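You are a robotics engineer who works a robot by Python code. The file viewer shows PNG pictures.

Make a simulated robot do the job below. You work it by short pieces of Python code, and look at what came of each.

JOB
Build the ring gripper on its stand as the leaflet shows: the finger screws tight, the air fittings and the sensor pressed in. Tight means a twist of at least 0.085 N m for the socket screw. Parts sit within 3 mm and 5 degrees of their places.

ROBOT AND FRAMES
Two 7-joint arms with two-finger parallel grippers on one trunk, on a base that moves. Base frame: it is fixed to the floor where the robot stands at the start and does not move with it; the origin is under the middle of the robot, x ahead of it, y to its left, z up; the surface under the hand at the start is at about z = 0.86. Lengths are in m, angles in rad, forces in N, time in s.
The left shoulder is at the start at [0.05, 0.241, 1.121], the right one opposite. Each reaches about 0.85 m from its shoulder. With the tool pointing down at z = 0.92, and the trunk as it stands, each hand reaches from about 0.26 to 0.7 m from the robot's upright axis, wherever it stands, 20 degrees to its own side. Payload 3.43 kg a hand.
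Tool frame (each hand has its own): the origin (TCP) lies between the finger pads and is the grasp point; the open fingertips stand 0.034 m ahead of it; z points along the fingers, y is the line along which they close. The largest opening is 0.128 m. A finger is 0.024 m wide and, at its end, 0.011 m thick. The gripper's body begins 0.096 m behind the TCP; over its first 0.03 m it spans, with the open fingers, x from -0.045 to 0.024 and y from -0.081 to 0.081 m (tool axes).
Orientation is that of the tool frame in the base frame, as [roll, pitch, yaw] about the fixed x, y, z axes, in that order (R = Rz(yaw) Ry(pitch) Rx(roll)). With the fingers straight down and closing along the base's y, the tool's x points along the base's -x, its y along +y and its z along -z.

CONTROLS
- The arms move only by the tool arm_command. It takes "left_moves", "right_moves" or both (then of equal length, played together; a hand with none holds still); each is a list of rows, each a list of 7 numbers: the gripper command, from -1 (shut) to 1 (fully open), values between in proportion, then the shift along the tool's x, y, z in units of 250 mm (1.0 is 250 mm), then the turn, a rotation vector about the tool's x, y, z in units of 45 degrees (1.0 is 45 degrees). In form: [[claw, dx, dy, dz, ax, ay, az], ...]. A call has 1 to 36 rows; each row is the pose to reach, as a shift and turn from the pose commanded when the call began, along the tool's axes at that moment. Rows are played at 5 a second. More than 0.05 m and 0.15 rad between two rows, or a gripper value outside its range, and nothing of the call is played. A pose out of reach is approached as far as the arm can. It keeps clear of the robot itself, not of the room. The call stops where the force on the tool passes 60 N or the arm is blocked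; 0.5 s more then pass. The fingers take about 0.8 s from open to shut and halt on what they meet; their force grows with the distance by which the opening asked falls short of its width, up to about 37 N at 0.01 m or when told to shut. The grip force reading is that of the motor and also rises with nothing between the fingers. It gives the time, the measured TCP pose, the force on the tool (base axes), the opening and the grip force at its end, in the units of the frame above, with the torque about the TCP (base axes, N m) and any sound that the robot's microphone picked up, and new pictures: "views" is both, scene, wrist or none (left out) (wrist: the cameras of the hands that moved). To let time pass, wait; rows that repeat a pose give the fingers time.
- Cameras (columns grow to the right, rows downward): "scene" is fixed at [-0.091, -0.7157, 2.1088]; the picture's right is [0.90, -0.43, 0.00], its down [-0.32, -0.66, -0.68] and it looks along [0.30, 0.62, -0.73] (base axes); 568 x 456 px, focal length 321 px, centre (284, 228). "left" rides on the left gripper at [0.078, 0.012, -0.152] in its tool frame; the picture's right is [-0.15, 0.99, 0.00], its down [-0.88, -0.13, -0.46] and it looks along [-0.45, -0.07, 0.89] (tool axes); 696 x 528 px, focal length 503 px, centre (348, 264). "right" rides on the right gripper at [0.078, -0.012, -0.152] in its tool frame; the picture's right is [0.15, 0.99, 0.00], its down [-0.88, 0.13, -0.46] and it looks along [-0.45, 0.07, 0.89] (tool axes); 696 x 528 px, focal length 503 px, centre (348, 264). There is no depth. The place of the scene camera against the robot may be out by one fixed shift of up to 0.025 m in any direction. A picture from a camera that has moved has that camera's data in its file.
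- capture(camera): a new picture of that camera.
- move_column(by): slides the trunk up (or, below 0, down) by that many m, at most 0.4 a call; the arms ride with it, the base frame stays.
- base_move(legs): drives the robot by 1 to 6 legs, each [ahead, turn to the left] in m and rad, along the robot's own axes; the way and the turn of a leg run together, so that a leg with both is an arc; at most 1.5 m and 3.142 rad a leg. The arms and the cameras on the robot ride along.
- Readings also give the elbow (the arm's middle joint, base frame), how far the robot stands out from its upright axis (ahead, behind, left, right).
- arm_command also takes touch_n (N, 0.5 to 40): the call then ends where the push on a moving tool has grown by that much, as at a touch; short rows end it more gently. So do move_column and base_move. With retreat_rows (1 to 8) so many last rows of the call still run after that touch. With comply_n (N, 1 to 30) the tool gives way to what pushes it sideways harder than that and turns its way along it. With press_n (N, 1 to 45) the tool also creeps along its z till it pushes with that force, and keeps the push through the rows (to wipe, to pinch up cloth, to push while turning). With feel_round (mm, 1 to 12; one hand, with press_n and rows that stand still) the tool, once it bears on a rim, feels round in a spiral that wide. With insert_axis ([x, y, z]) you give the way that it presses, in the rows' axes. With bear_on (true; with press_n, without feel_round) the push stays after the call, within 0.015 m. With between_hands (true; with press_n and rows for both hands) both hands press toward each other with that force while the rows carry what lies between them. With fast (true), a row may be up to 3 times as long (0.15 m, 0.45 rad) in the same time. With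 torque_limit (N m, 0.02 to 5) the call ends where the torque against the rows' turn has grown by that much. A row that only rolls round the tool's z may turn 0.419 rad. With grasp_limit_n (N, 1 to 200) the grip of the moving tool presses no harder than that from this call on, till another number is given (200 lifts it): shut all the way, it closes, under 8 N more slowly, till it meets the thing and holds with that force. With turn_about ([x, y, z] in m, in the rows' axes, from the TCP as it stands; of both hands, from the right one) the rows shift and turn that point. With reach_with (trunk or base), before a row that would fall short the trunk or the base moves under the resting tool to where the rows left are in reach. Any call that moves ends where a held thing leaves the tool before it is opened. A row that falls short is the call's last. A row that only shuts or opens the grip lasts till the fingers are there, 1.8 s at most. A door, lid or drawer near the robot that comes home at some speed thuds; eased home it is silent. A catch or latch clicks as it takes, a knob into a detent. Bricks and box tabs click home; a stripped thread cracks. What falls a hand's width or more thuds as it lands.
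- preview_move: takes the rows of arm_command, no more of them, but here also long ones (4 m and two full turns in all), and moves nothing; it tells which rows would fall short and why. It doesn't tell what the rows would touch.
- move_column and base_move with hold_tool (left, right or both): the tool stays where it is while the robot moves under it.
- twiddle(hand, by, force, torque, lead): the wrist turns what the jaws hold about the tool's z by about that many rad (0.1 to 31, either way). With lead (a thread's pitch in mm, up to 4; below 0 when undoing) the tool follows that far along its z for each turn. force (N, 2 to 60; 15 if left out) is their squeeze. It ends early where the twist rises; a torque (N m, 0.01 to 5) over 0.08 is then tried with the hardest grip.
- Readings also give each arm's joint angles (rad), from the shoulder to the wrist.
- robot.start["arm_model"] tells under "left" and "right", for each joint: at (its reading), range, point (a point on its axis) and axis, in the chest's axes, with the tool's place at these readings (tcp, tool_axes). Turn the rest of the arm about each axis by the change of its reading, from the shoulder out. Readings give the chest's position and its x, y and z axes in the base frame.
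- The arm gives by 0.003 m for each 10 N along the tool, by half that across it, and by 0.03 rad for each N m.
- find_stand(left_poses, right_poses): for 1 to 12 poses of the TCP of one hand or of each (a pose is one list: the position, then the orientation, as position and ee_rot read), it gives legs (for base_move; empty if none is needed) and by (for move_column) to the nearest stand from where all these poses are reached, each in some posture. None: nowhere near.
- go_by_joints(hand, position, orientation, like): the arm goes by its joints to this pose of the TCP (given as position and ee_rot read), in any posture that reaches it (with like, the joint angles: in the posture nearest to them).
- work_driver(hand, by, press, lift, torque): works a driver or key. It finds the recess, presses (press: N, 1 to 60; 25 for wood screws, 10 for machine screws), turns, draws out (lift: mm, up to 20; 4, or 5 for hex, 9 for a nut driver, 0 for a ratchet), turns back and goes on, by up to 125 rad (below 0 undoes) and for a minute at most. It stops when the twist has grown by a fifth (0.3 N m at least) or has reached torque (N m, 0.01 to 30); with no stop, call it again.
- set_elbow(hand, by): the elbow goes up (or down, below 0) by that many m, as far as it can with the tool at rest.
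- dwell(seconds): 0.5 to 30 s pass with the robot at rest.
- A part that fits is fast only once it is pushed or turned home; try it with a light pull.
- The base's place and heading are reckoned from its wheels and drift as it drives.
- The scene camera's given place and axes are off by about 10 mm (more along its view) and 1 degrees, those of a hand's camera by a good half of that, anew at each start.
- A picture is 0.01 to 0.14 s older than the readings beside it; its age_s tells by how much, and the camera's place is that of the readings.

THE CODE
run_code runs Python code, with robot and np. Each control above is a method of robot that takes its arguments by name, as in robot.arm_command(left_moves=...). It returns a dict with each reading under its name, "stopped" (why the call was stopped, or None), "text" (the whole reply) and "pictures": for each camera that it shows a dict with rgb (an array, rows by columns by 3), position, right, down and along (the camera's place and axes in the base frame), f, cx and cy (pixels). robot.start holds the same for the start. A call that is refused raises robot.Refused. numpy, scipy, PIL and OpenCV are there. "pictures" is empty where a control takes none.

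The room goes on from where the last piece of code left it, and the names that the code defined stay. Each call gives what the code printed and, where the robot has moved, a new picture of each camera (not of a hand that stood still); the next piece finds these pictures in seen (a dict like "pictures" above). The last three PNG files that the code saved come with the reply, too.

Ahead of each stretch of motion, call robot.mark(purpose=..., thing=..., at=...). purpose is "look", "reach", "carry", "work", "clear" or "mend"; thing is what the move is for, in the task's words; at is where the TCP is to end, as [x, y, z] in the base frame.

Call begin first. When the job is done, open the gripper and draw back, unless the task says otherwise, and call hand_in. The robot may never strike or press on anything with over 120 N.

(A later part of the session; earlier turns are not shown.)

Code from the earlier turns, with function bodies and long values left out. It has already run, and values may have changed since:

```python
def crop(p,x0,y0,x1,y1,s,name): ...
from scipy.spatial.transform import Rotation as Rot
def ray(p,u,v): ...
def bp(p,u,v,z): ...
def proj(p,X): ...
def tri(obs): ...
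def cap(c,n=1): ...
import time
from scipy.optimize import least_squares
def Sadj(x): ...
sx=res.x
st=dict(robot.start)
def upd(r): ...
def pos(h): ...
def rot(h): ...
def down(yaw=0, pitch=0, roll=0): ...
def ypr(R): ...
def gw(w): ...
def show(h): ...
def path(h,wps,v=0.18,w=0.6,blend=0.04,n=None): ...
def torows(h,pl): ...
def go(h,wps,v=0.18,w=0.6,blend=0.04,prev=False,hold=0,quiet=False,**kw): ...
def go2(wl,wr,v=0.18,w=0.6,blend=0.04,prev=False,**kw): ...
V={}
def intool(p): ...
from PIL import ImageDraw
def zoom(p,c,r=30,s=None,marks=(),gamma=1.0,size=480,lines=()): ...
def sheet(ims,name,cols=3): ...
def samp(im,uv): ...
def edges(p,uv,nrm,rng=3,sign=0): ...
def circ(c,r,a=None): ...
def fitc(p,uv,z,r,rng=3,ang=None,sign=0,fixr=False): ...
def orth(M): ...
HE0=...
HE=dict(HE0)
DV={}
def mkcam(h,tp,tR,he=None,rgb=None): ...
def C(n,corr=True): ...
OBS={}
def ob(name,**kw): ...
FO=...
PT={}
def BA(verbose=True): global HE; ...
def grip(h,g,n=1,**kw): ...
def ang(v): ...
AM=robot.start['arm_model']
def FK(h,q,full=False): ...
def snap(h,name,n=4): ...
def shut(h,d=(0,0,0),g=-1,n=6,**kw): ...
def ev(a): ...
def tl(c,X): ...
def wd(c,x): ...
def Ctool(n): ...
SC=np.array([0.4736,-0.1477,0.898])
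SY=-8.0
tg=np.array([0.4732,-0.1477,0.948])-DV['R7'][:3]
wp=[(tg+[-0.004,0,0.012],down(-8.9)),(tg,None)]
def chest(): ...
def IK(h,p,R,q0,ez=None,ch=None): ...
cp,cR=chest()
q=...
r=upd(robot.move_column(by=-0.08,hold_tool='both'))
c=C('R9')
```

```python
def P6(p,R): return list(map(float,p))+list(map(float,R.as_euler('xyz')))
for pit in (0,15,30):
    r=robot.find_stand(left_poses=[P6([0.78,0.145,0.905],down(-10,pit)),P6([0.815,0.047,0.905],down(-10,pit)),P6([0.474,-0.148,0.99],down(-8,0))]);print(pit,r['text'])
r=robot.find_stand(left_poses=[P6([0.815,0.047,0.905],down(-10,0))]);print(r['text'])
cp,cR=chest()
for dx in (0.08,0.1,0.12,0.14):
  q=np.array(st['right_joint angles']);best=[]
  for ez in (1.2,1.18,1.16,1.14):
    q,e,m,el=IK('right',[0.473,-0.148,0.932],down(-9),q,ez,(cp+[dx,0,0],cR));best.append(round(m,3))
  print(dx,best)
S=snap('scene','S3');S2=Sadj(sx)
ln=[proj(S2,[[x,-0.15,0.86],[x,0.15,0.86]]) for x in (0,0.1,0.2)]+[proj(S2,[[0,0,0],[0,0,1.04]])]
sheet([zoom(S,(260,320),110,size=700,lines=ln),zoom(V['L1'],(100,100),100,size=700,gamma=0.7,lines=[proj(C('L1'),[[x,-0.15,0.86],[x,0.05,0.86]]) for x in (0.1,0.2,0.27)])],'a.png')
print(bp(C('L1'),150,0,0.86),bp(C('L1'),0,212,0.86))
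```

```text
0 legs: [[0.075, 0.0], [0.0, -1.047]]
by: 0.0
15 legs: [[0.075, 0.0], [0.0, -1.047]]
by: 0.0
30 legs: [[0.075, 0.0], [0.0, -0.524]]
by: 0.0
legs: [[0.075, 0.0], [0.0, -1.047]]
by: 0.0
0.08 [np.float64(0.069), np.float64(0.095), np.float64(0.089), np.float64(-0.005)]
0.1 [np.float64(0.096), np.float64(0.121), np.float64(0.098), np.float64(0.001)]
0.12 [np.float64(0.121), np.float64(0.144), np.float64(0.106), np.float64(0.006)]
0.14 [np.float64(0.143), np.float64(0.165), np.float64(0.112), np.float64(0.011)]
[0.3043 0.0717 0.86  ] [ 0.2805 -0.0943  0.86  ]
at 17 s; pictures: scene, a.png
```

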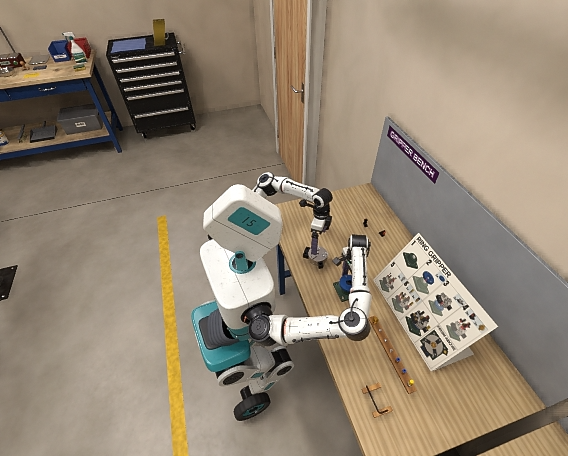

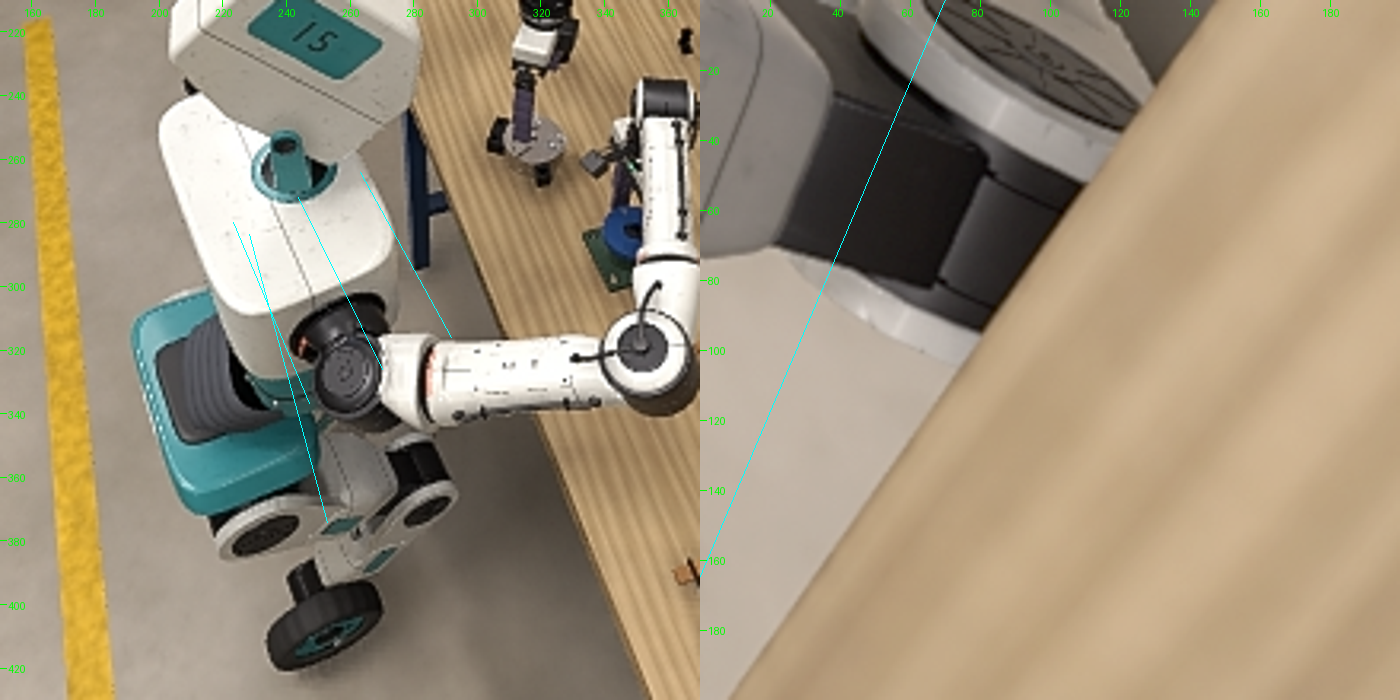

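```python
r=upd(robot.base_move(legs=[[0.075,0]],hold_tool='both'));print(r['text'])
snap('right','R10');c=C('R10');snap('left','L2')
sheet([zoom(c,(340,235),55,gamma=0.7,lines=[proj(c,circ(PT['spig'],0.0105))]),zoom(c,(278,100),25),zoom(c,(436,122),25,marks=[proj(c,PT['stNL'])]),zoom(C('L2'),(350,160),120,marks=[proj(C('L2'),PT[k]) for k in PT if k.startswith('b_')])],'a.png',2)
```

```text
time_s: 19.7
left_position: [0.4398, 0.0658, 1.0081]
left_ee_rot: [3.139, -0.001, 2.337]
left_ft_force: [-0.2, 0.3, -0.6]
left_ft_torque: [-0.02, 0.0, 0.0]
left_gripper_width: 0.1279
left_gripper_force: 0.0
left_joint angles: [2.035, 0.426, -1.438, 1.778, 2.059, -1.785, 0.632]
left_elbow: [0.3797, 0.3476, 1.1734]
right_position: [0.4708, -0.1516, 0.9528]
right_ee_rot: [-3.141, 0.003, 2.985]
right_ft_force: [0.4, 0.2, -1.5]
right_ft_torque: [-0.02, -0.04, -0.02]
right_gripper_width: 0.0789
right_gripper_force: 36.9
right_joint angles: [-1.103, 2.45, 1.494, 1.902, 1.981, -1.663, 1.372]
right_elbow: [0.3503, -0.4257, 1.1523]
trunk travel left (down, up): [-0.212, 0.189]
robot x, y, heading: [0.074, -0.0012, -0.004]
stands out: [0.443, 0.28, 0.408, 0.484]
chest position: [0.0732, -0.001, 1.0407]
chest axes: [[1.0, -0.0009, -0.0002], [0.0009, 1.0, 0.0], [0.0002, 0.0, 1.0]]
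at 20 s; pictures: scene, a.png
```

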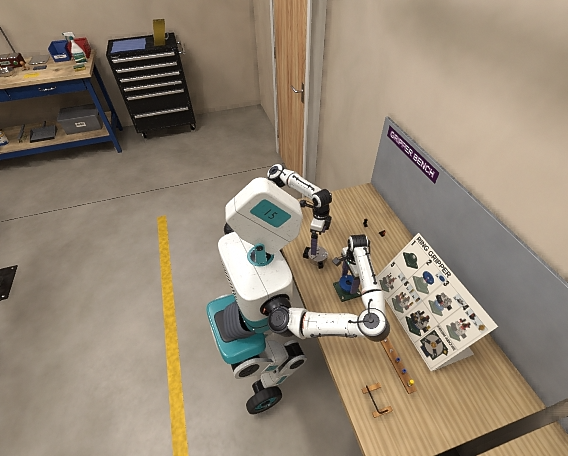

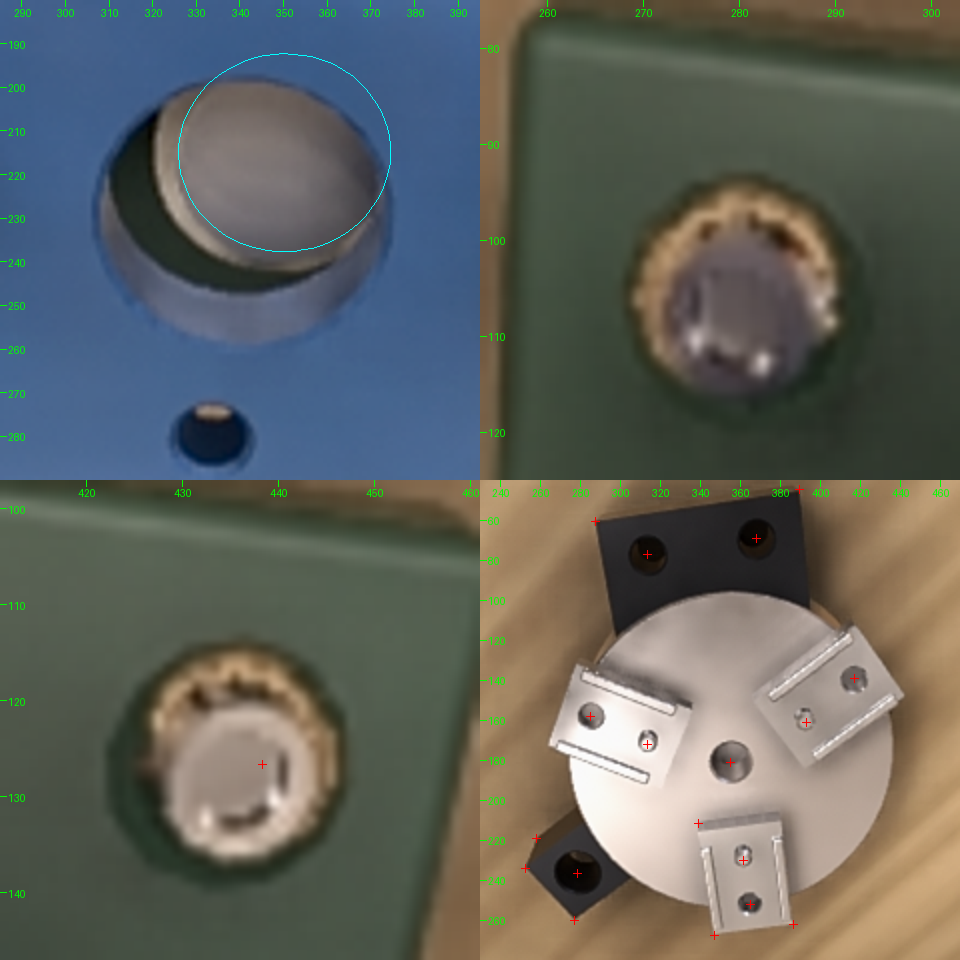

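```python
q=fitc(C('R7'),(353.5,343),0.9041,0.0125,2,ang=np.r_[np.arange(50,310,5)]);print(q['c'],q['r'],q['res'])
c=C('R10')
q=fitc(c,(349,215),0.9041,q['r'],3,ang=np.arange(-105,30,4),fixr=True,sign=-1);print(q['c'],q['r'],q['res'])
a,b=bp(c,279.8,107.8,0.875),bp(c,435.7,128.1,0.875);print(a,b,ang(b-a)-90,(a+b)/2+ev(ang(b-a)-90)*np.linalg.norm(a-b)/2)
def ok(h,wps,**kw):
    r=go(h,wps,prev=True,**kw);return 'every row is in reach' in r['text']
print(ok('right',[([0.4732,-0.1477,0.925],down(-8.9))]))
```

```text
[ 0.4737 -0.1476  0.9041] 0.012616885533613531 0.048313616360533274
[ 0.4746 -0.148   0.9041] 0.012616885533613531 0.03884698599798605
[ 0.4335 -0.1787  0.875 ] [ 0.4435 -0.1077  0.875 ] -8.015070009525715 [ 0.474  -0.1482  0.875 ]
2 every row is in reach
True
at 20 s; pictures: scene
```

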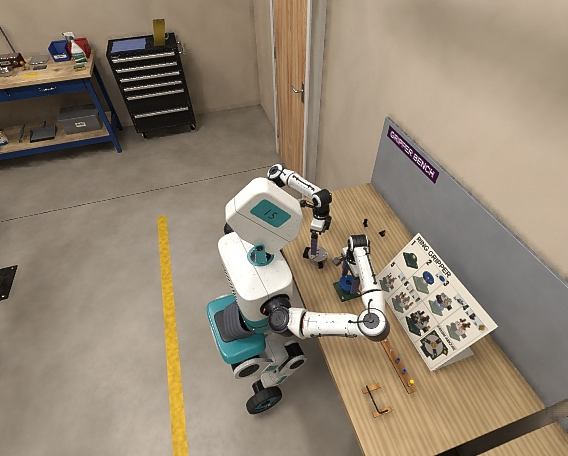

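```python
r=go('right',[([0.4742,-0.148,0.947],down(-8.9)),([0.4742,-0.148,0.928],None)],v=0.015,blend=0.002,touch_n=8);print(r['text'][-300:])
snap('right','R11');c=C('R11')
zoom(c,(340,250),55,size=700,gamma=0.7).save('a.png')
```

```text
right t 22.3 p [ 0.4733 -0.1469  0.9344] ypr [-9.09  0.17 -0.03] F [0.1, -0.8, -0.1] T [-0.01, 0.04, -0.02] w 0.0789 gf 37.2 q [-0.972, 2.484, 1.278, 1.911, 2.035, -1.506, 1.325] stop stopped in row 10 (right hand): the force on the tool changed by as much as was asked; the commanded pose now lies on the row's line, as far along as the tool got
447, 0.28, 0.409, 0.481]
chest position: [0.0737, -0.0005, 1.0422]
chest axes: [[1.0, -0.0009, 0.0], [0.0009, 1.0, 0.0], [0.0, 0.0, 1.0]]
stopped in row 10 (right hand): the force on the tool changed by as much as was asked; the commanded pose now lies on the row's line, as far along as the tool got
at 22 s; pictures: scene, right, a.png
```

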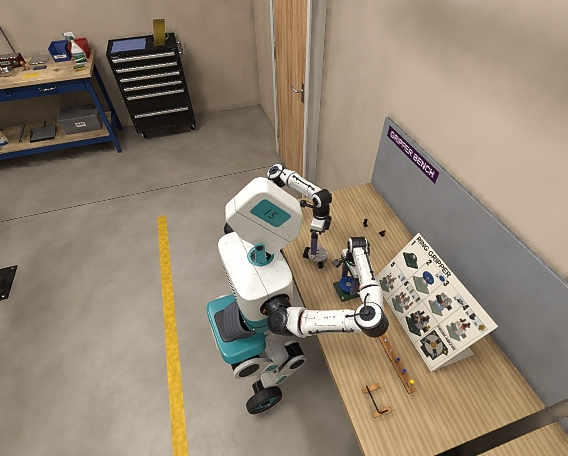

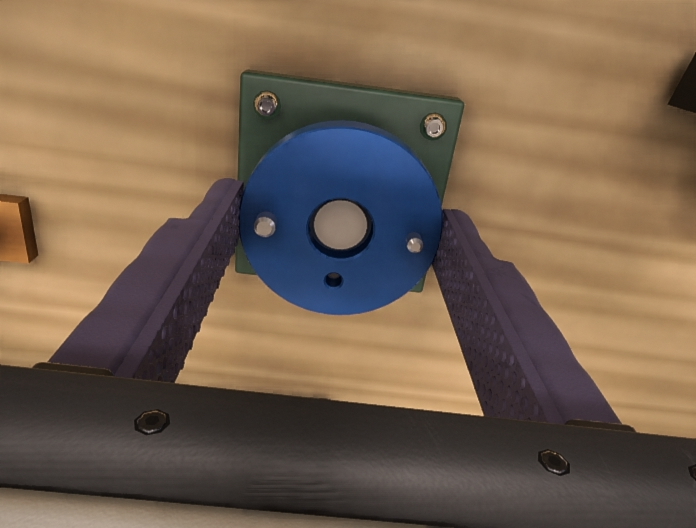

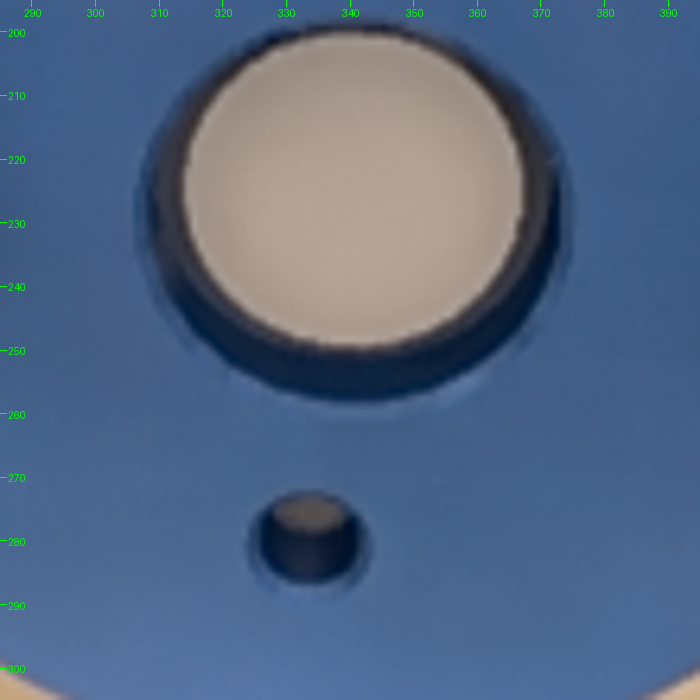

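```python
hv=[0.4897,-0.3254,0.965]
robot.mark(purpose='clear',thing='blue adapter plate',at=hv)
grip('right',gw(0.098))
snap('right','R12')
wp=[(pos('right')+[0,0,0.04],None),([0.482,-0.24,0.985],down(-8),gw(0.06)),(hv,down(-8),gw(0.036))]
if ok('right',wp):
    go('right',wp,v=0.15,blend=0.02)
    snap('right','R13')
    tg=[0.4435,0.0637,0.905]
    wp=[([0.4435,0.0637,0.96],down(-46),gw(0.122)),(tg,None)]
    snap('left','L3')
    if ok('left',wp):
        robot.mark(purpose='reach',thing='gripper body',at=tg)
c=C('L3')
# finger footprints at the planned opening
for w in (0.122,):
    ln=[proj(c,[np.array([0.4435,0.0637,0.89])+ev(-46)*a+ev(44)*s*b for a,b in((.012,w/2),(.012,w/2+.014),(-.012,w/2+.014),(-.012,w/2),(.012,w/2))]) for s in(1,-1) for w in (0.11,0.09)]
zoom(c,(350,170),140,size=800,lines=ln).save('a.png')
```

```text
right t 23.0 p [ 0.4733 -0.1468  0.9344] ypr [-9.09  0.17 -0.03] F [0.1, 1.3, 0.2] T [0.01, 0.02, -0.03] w 0.098 gf 0.0 q [-0.974, 2.484, 1.278, 1.911, 2.035, -1.506, 1.325] stop None
9 every row is in reach
right t 25.5 p [ 0.4895 -0.3275  0.9659] ypr [-7.83 -0.17  0.15] F [-0.3, 0.8, -0.9] T [0.04, 0.04, -0.04] w 0.0377 gf 0.0 q [-0.796, 2.091, 1.101, 1.805, 1.977, -1.703, 0.827] stop None
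5 every row is in reach
at 25 s; pictures: scene, right, a.png
```

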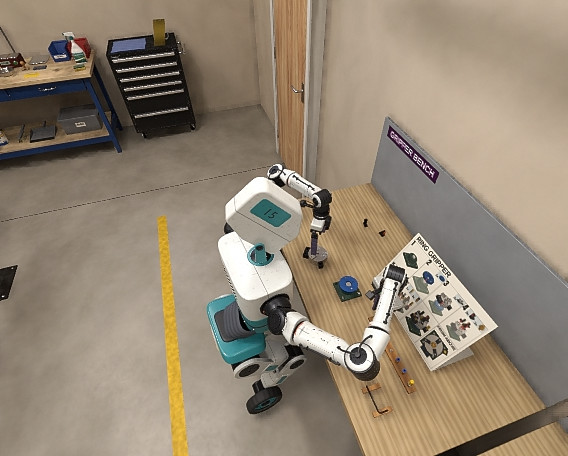

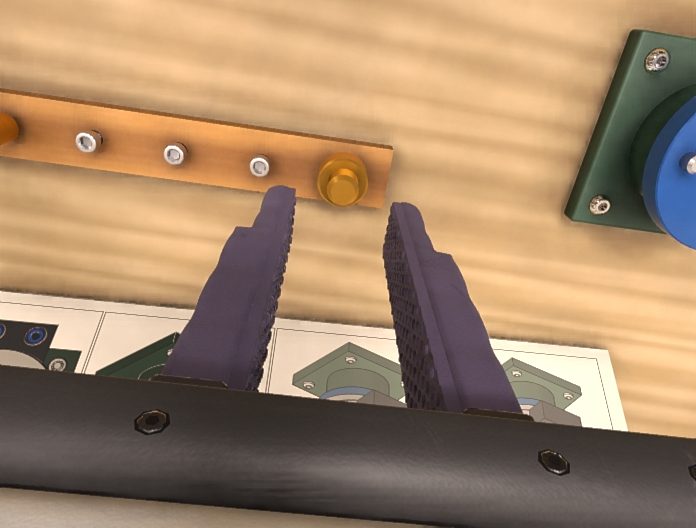

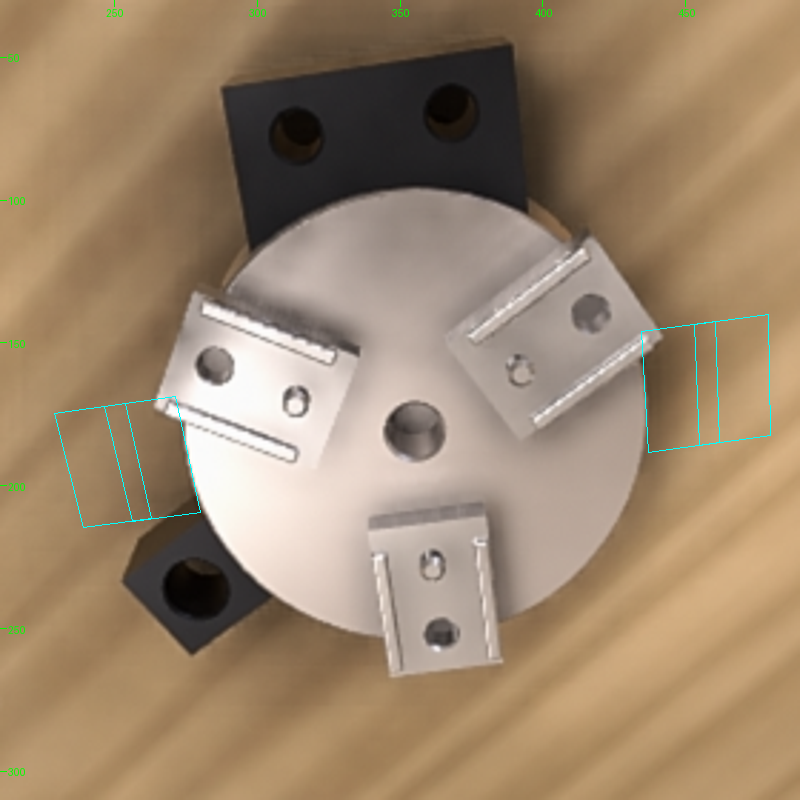

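```python
wp=[([0.4435,0.0637,0.96],down(-46),gw(0.11)),([0.4435,0.0637,0.907],None)]
go('left',wp,v=0.12)
snap('left','L4');c=C('L4')
hs=[]
for k in('b_hR','b_hL','b_hF'):
    q=fitc(c,proj(c,PT[k]),0.902,0.0036,4);hs.append(q);print(k,q['c'],q['r'],q['res'],q['uv'])
bc=np.mean([q['c'] for q in hs],0);print(bc,tl(c,bc),[(ang(q['c']-bc).round(2),np.linalg.norm(q['c']-bc).round(4)) for q in hs])
zoom(c,(350,230),150,size=900,lines=[q['line'] for q in hs]).save('a.png')
```

```text
left t 27.4 p [0.4414 0.0617 0.908 ] ypr [-46.1   -0.06   0.26] F [-0.2, -0.3, -0.2] T [0.05, 0.0, 0.03] w 0.1095 gf 0.1 q [1.873, 0.452, -1.56, 1.932, 1.873, -1.611, 0.684] stop None
b_hR [0.4032 0.053  0.902 ] 0.0032399828906836273 0.07505130506801558 [252.2146 223.3815]
b_hL [0.4527 0.1008 0.902 ] 0.0033313054082685337 0.06229268820893323 [453.9989 196.5632]
b_hF [0.4697 0.0337 0.902 ] 0.003118174981610563 0.06355254565153151 [372.5213 352.7732]
[0.4419 0.0625 0.902 ] [0.0003 0.0009 0.006 ] [(np.float64(-166.23), np.float64(0.0398)), (np.float64(74.16), np.float64(0.0398)), (np.float64(-46.0), np.float64(0.04))]
at 27 s; pictures: scene, left, a.png
```

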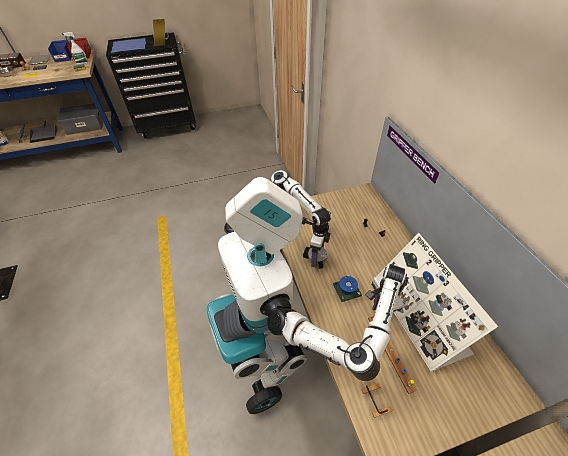

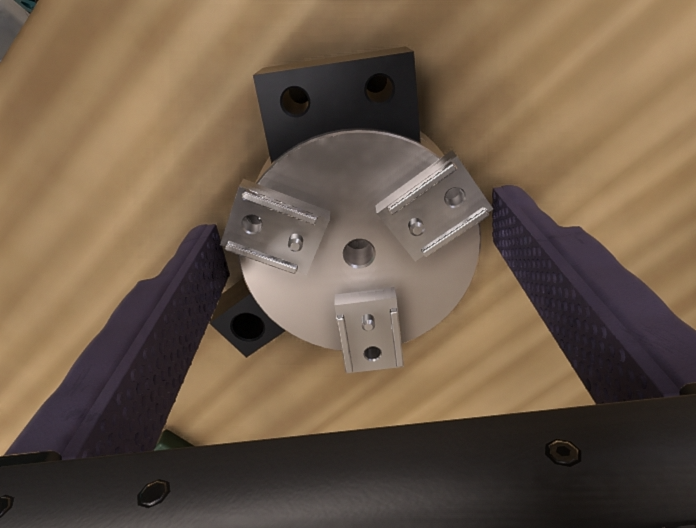

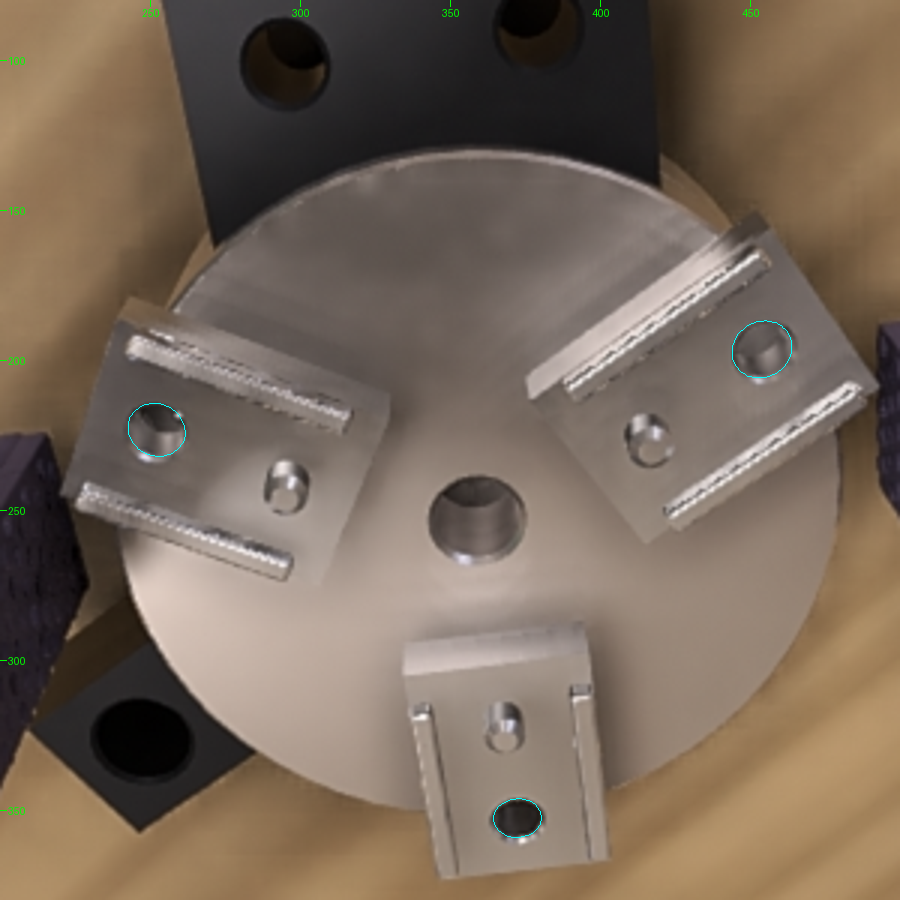

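```python
grip('left',-1)
snap('left','L5');c=C('L5')
def bodyfit(c,uvs,z):
    hs=[fitc(c,uv,z,0.0033,4) for uv in uvs];bc=np.mean([q['c'] for q in hs],0)
    print(bc,tl(c,bc),[(float(ang(q['c']-bc).round(2)),float(np.linalg.norm(q['c']-bc).round(4))) for q in hs]);return hs,bc
hs,bc=bodyfit(c,[q['uv'] for q in hs],0.902)
c=C('R12');print(bp(c,264.3,227.5,0.915),bp(c,414.8,245,0.915))
```

```text
left t 28.6 p [0.4415 0.0618 0.9079] ypr [-46.21  -0.     0.26] F [-0.5, -1.7, -0.5] T [0.19, -0.09, -0.02] w 0.0898 gf 37.2 q [1.871, 0.454, -1.56, 1.934, 1.871, -1.611, 0.682] stop None
[0.4414 0.0621 0.902 ] [0.0003 0.0001 0.0059] [(-166.36, 0.0398), (73.97, 0.04), (-46.35, 0.0401)]
[ 0.4695 -0.1756  0.915 ] [ 0.4778 -0.1183  0.915 ]
at 29 s; pictures: scene, left
```

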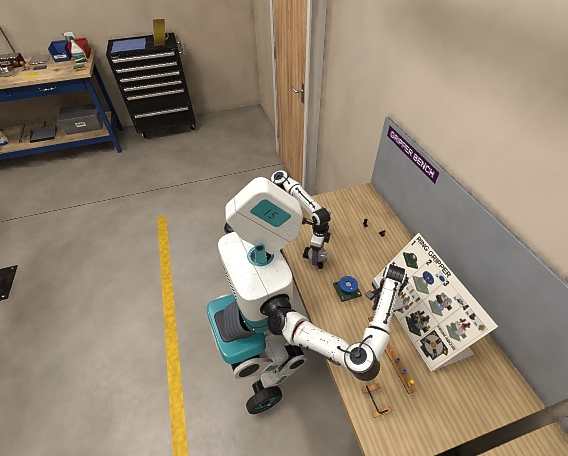

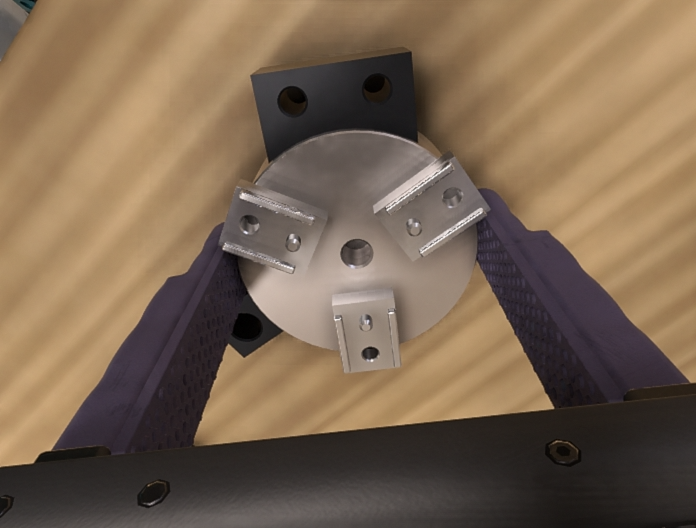

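```python
tg=np.array([0.4738,-0.1475,0.972])
wp=[(pos('left')+[0.003,-0.02,0.06],None),([0.468,-0.11,0.99],down(-10)),(tg,down(-8.1))]
if ok('left',wp+[(tg-[0,0,0.022],None)]):
    robot.mark(purpose='carry',thing='gripper body',at=[0.4738,-0.1475,0.956])
    go('left',wp,v=0.14,blend=0.02)
    snap('left','L6');snap('right','R14');c=C('L6')
    hs,bc=bodyfit(c,[q['uv'] for q in hs],pos('left')[2]-0.0059)
    sq=lambda z,h=0.0475:[SC*[1,1,0]+[0,0,z]+ev(SY)*a*h+ev(SY+90)*b*h for a,b in((1,1),(1,-1),(-1,-1),(-1,1),(1,1))]
    zoom(c,(350,180),150,size=900,lines=[proj(c,sq(0.87))],gamma=0.7).save('a.png')
```

```text
11 every row is in reach
left t 31.5 p [ 0.476  -0.148   0.9742] ypr [-8.06 -0.17  0.15] F [-0.1, -1.1, -7.1] T [0.02, -0.06, -0.02] w 0.0898 gf 37.6 q [2.025, -0.274, -1.585, 1.03, 2.018, -1.677, 1.185] stop None
[ 0.4757 -0.1479  0.9683] [0.0003 0.0001 0.0059] [(-128.11, 0.0399), (112.11, 0.0399), (-7.98, 0.04)]
at 31 s; pictures: scene, left, a.png
```

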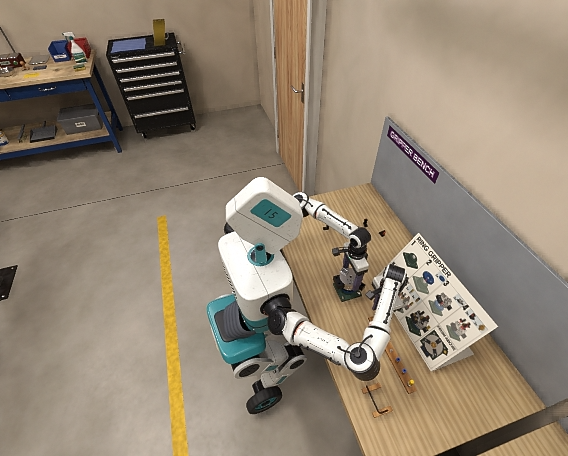

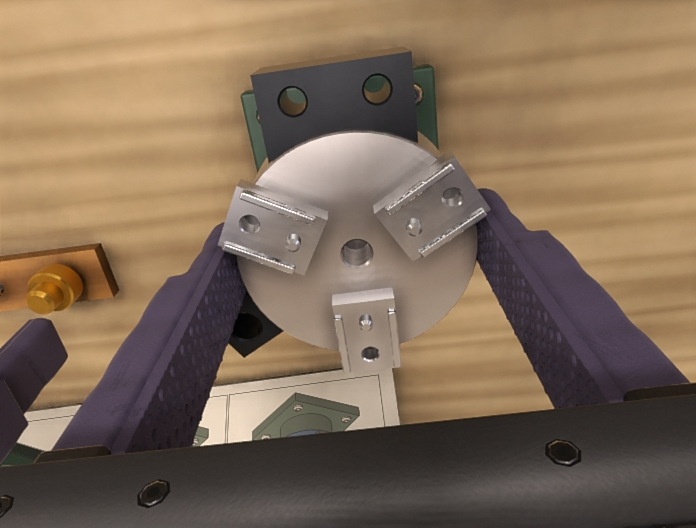

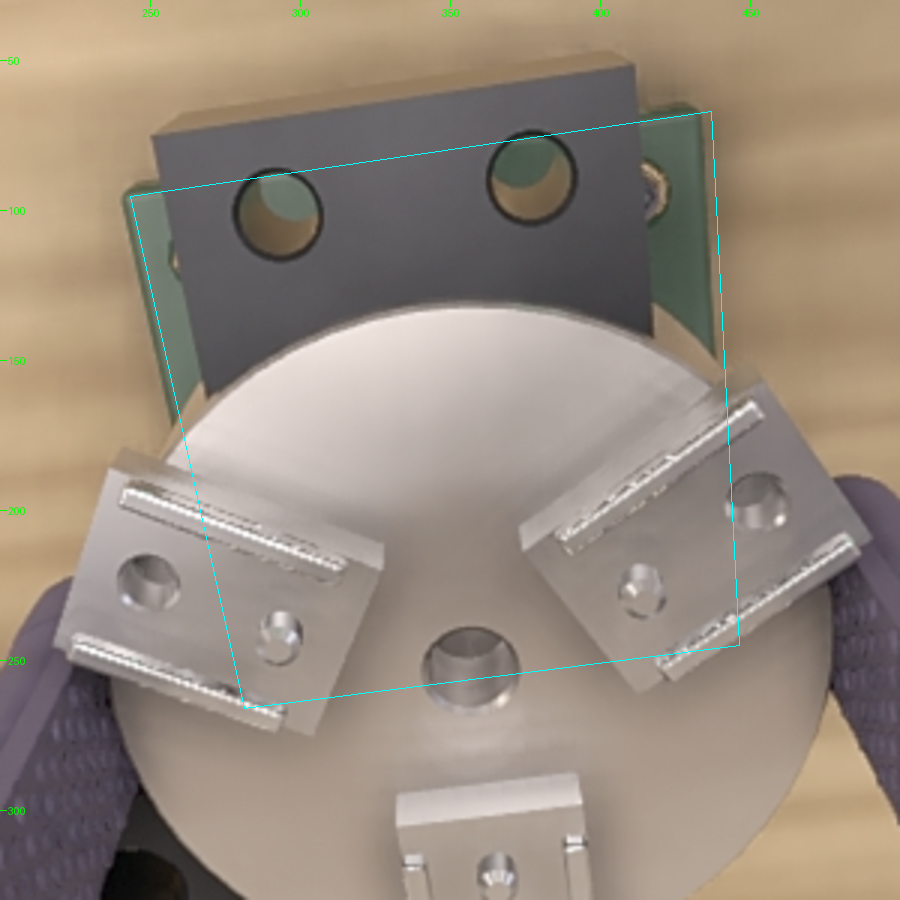

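```python
def look(n,keys,r=15,name='a.png',extra=[],cols=4,size=350,gamma=0.8):
    c=C(n);ims=[]
    for k in keys:
        uv=proj(c,PT[k]);I=zoom(c,uv,r,marks=[uv],size=size,gamma=gamma);ImageDraw.Draw(I).text((40,size-14),f'{n} {k} {uv[0]:.1f},{uv[1]:.1f}',fill=(255,255,0));ims.append(I)
    if name: sheet(ims+extra,name,cols)
    return ims
a=look('L6',['brass','l5a','l5c','stNL'],name=None)+look('R13',['brass','s1','s2','s3','stFR','l5a','l5c','l6a'],name=None)
sheet(a,'a.png',4)
c=C('R14')
zoom(c,(620,140),130,size=800,gamma=0.7,lines=[proj(c,sq(0.87)),proj(c,circ(SC+[0,0,0.01],0.04))]).save('b.png')
c=C('R10');zoom(c,(360,130),120,size=800,gamma=0.7,lines=[proj(c,np.array(sq(0.87))+[0.0007,-0.0004,0])]).save('c.png')
```

```text
at 31 s; pictures: a.png, b.png, c.png
```

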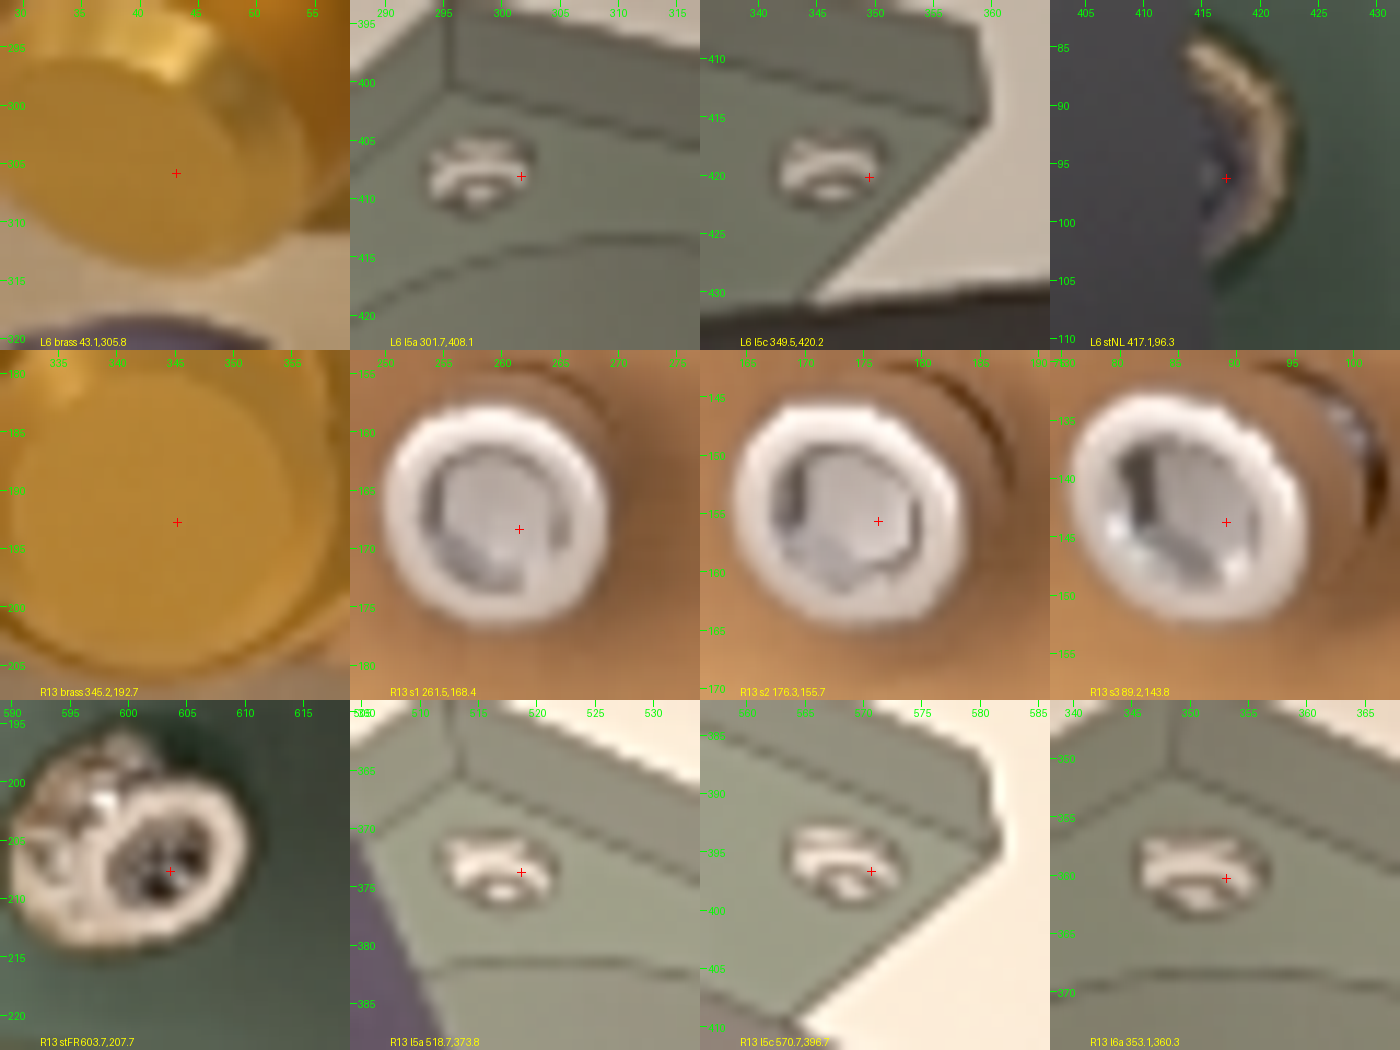

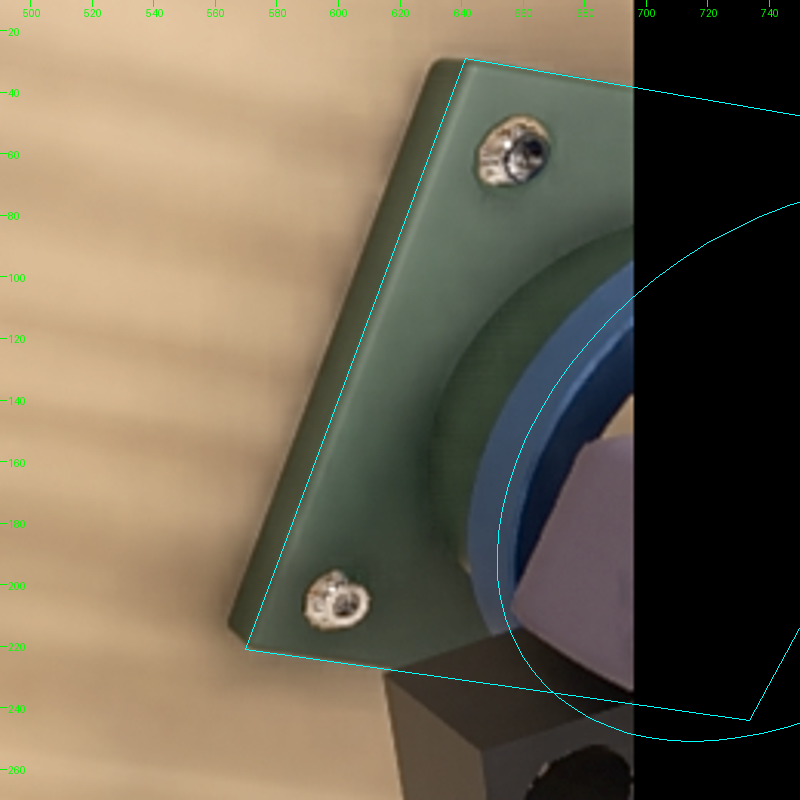

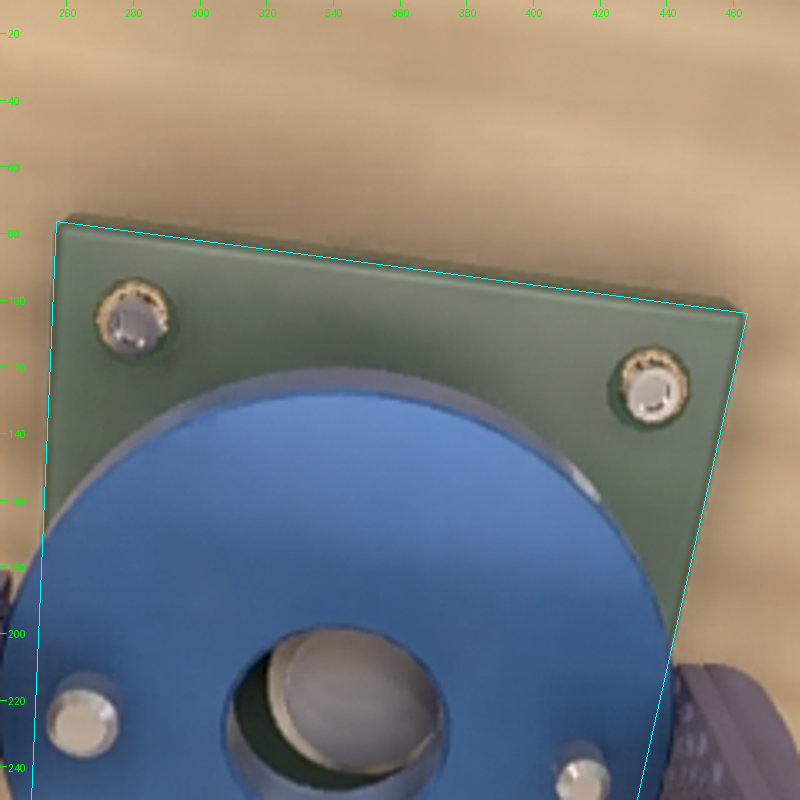

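```python
ob('brass',L6=(38.2,305.1,0.6),R13=(342.3,192.4,0.6));ob('l5a',L6=(298.2,407.6),R13=(516.7,373.5));ob('l5c',L6=(346.2,419.5),R13=(568.3,396.0));ob('l6a',R13=(351,359.8));ob('l6b',R13=(348.5,351.3))
ob('stNL',L6=(414.8,95.8,0.6),R10=(435.7,128.1),R8=(435.7,124.6),R9=(435.1,126.1));ob('stNR',R10=(279.8,107.8),R8=(279.7,104.1),R9=(279.2,105.6),R13=(661.5,60.2),L0=(183.2,204.6))
ob('s1',R13=(259.5,167.3));ob('s2',R13=(173.7,155.2));ob('s3',R13=(85.8,142.7));ob('stFR',R13=(602.5,206.7))
def ep(v): return tuple(np.round(V[v]['base'],2))
def BA(verbose=()):
    global HE,EP
    names=[k for k in OBS if len(OBS[k])>1];views=sorted({v for k in names for v in OBS[k]});eps=sorted({ep(v) for v in views}-{ep('R0')})
    X0=np.array([PT[k] if k in PT and len(OBS[k])>2 else tri([(C(v),*uv[:2]) for v,uv in OBS[k].items()])[0] for k in names])
    oi=np.array([(i,views.index(v)) for i,k in enumerate(names) for v in OBS[k]]);ouv=np.array([uv[:2] for k in names for uv in OBS[k].values()]);osd=np.array([uv[2] if len(uv)>2 else 0.4 for k in names for uv in OBS[k].values()])
    tp=np.array([V[v]['tp'] for v in views]);tR=Rot.concatenate([V[v]['tR'] for v in views]);hi=np.array([V[v]['h']=='left' for v in views]).astype(int);ei=np.array([eps.index(ep(v))+1 if ep(v) in eps else 0 for v in views])
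    nv,ne=len(views),len(eps)
    def unpack(x):
        he={h:(HE0[h][0]+x[6*i:6*i+3],Rot.from_rotvec(x[6*i+3:6*i+6]).apply(HE0[h][1])) for i,h in enumerate(('right','left'))}
        dv=x[16:16+6*nv].reshape(-1,6);e=np.vstack([[0,0,0],x[16+6*nv:16+6*nv+3*ne].reshape(-1,3)]);E=e[ei]
        tot=dv+np.c_[E[:,0]-E[:,2]*tp[:,1],E[:,1]+E[:,2]*(tp[:,0]-0.07),0*E[:,:3],E[:,2]]
        return he,x[12:16],dv,e,tot,x[16+6*nv+3*ne:].reshape(-1,3)
    def f(x,rep=False):
        he,fg,dv,e,tot,X=unpack(x);out=[x[0:3]/0.004,x[3:6]/0.01,x[6:9]/0.004,x[9:12]/0.01,fg/[0.002,0.001,0.0004,0.0005],(dv/([0.0007]*3+[0.002]*3)).ravel(),(e[1:]/[0.005,0.005,0.02]).ravel()]
        Rv=(Rot.from_rotvec(tot[:,3:])*tR).as_matrix();cc=np.array([he['right'][0],he['left'][0]])[hi];MM=np.array([he['right'][1],he['left'][1]])[hi]
        j=oi[:,1];d=np.einsum('nji,nj->ni',Rv[j],X[oi[:,0]]-tp[j]-tot[j,:3])-cc[j];d=np.einsum('nij,nj->ni',MM[j],d)
        er=502.9*d[:,:2]/d[:,2:]+[348,264]-ouv;out.append((er/osd[:,None]).ravel())
        if rep:
            for i,k in enumerate(names):
                m=np.abs(er[oi[:,0]==i]).max(1)
                if verbose is True or k in verbose or m.max()>1: print(k,X[i],dict(zip(OBS[k],map(float,m.round(1)))))
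        for h in FO:
            c=mkcam(h,np.zeros(3),Rot.identity(),he[h])
            for w,uv in FO[h]: out.append((proj(c,[[a*(0.011+fg[0])+fg[2],sy*(w/2+fg[3]),0.034+fg[1]] for sy in(-1,1) for a in(1,-1)])-uv).ravel()/0.8)
        return np.concatenate(out)
    s=least_squares(f,np.concatenate([np.zeros(16+6*nv+3*ne),X0.ravel()]),x_scale=1e-3,loss='soft_l1',f_scale=2.5,max_nfev=30)
    he,fg,dv,e,tot,X=unpack(s.x);HE=he;EP=dict(zip(eps,e[1:]))
    DV.update(zip(views,tot));PT.update(zip(names,X));f(s.x,True)
    print('cost',round(s.cost,1),'R',s.x[:6],'L',s.x[6:12],'fg',fg,'ep',e[1:],'dv rms',dv.std(0))
t=time.time();BA(('spig','dowel','stNL','stNR','stFL','stFR','brass','s1','s2','s3'));print(time.time()-t)
print(DV['L6'],DV['R13'])
print(np.mean([PT[k] for k in('stNL','stNR','stFL','stFR')],0),ang(PT['stFL']+PT['stFR']-PT['stNL']-PT['stNR']),ang(PT['stFL']-PT['stFR']+PT['stNL']-PT['stNR'])-90)
c=C('L6');hs,bc=bodyfit(c,[q['uv'] for q in hs],c['tp'][2]-0.0059);print(c['tp'],ypr(c['tR']))
```

```text
s2 [ 0.4773 -0.4084  0.8768] {'R0': 0.2, 'R2': 0.1, 'R4': 0.1, 'R13': 0.0}
s1 [ 0.4833 -0.367   0.8766] {'R0': 0.2, 'L0': 0.1, 'R4': 0.1, 'R13': 0.3}
brass [ 0.4896 -0.3255  0.8954] {'R0': 0.2, 'R2': 0.1, 'L0': 0.1, 'R4': 0.1, 'L6': 0.3, 'R13': 0.3}
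s3 [ 0.4713 -0.4498  0.8768] {'R0': 0.0, 'R2': 0.1, 'R13': 0.0}
spig [ 0.4733 -0.1477  0.9059] {'R7': 0.1, 'L0': 0.2}
dowel [ 0.4963 -0.1509  0.9035] {'R7': 0.1, 'L0': 0.2}
stFR [ 0.5046 -0.1885  0.8736] {'R7': 0.1, 'R0': 0.6, 'R13': 0.1}
stFL [ 0.5141 -0.1171  0.8741] {'R7': 0.1, 'L0': 0.1, 'L1': 0.1}
stNL [ 0.4428 -0.107   0.8741] {'L1': 0.4, 'L0': 0.4, 'L6': 0.5, 'R10': 0.1, 'R8': 0.2, 'R9': 0.1}
stNR [ 0.4328 -0.1782  0.8739] {'R10': 0.2, 'R8': 0.3, 'R9': 0.1, 'R13': 0.2, 'L0': 0.3}
cost 30.4 R [-0.0009  0.0023 -0.0041 -0.0078  0.0013  0.0035] L [ 0.0031 -0.0052 -0.0009 -0.0059  0.0024 -0.012 ] fg [ 0.0005 -0.0003 -0.0001  0.0002] ep [[-0.0002  0.0002  0.0016]] dv rms [0.0004 0.0003 0.0004 0.0005 0.0007 0.0009]
0.781491756439209
[ 0.0006  0.0009 -0.0003  0.0006 -0.001   0.0033] [ 0.0005  0.0011 -0.0002  0.0006  0.0005  0.0002]
[ 0.4736 -0.1477  0.8739] -8.105261378179623 -7.846436230308498
[ 0.476  -0.1469  0.968 ] [0.0006 0.0001 0.0059] [(-127.95, 0.0397), (112.34, 0.0397), (-7.77, 0.0399)]
[ 0.4766 -0.1471  0.9739] [-7.868  -0.1181  0.1907]
at 31 s; pictures: none, as the robot has not moved
```

```python
SC=np.array([0.4735,-0.1477,0.898])
def rz(a): return Rot.from_euler('z',a,degrees=True)
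p=pos('left')+[-0.0024,-0.0009,0]
r=go('left',[(p-[0,0,0.006],rz(-0.3)*rot('left')),(p-[0,0,0.025],None)],v=0.015,blend=0.002,touch_n=12)
snap('left','L7');c=C('L7');hs,bc=bodyfit(c,[q['uv'] for q in hs],c['tp'][2]-0.0059)
snap('right','R15');zoom(V['R15'],(620,200),130,size=700,gamma=0.7).save('a.png')
```

```text
left t 33.8 p [ 0.4753 -0.1478  0.9607] ypr [-8.06 -0.17  0.26] F [-1.7, -0.3, -4.3] T [0.12, -0.05, 0.01] w 0.0898 gf 37.2 q [1.998, -0.272, -1.592, 1.061, 1.998, -1.656, 1.206] stop stopped in row 9 (left hand): the force on the tool changed by as much as was asked; the commanded pose now lies on the row's line, as far along as the tool got
[ 0.4747 -0.1476  0.9548] [0.0006 0.0001 0.0059] [(-128.15, 0.0398), (112.11, 0.0397), (-7.97, 0.0399)]
at 34 s; pictures: scene, left, a.png
```

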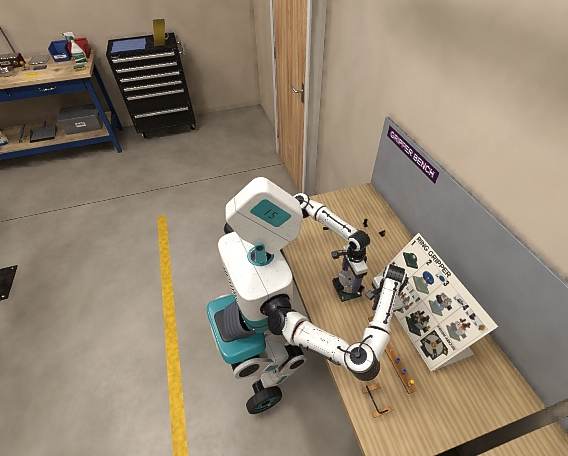

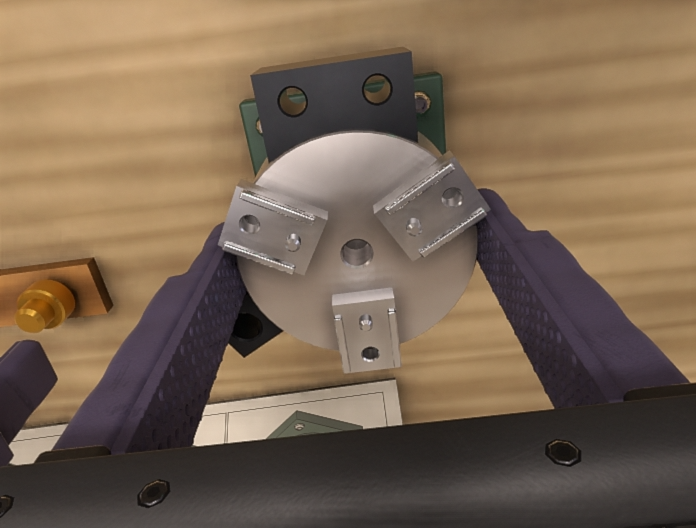

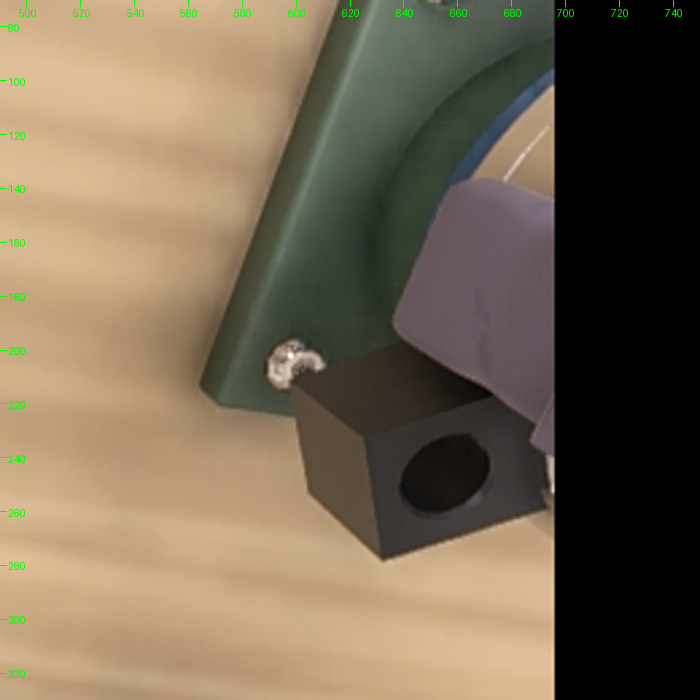

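```python
a=look('L7',['brass','l5a','stNR','stNL'],name=None,r=20)
c=C('R15')
a+=[zoom(c,(628,240),45,size=350,gamma=0.6),zoom(c,(655,246),25,size=350,gamma=0.6)]
sheet(a,'a.png',4)
```

```text
at 34 s; pictures: a.png
```

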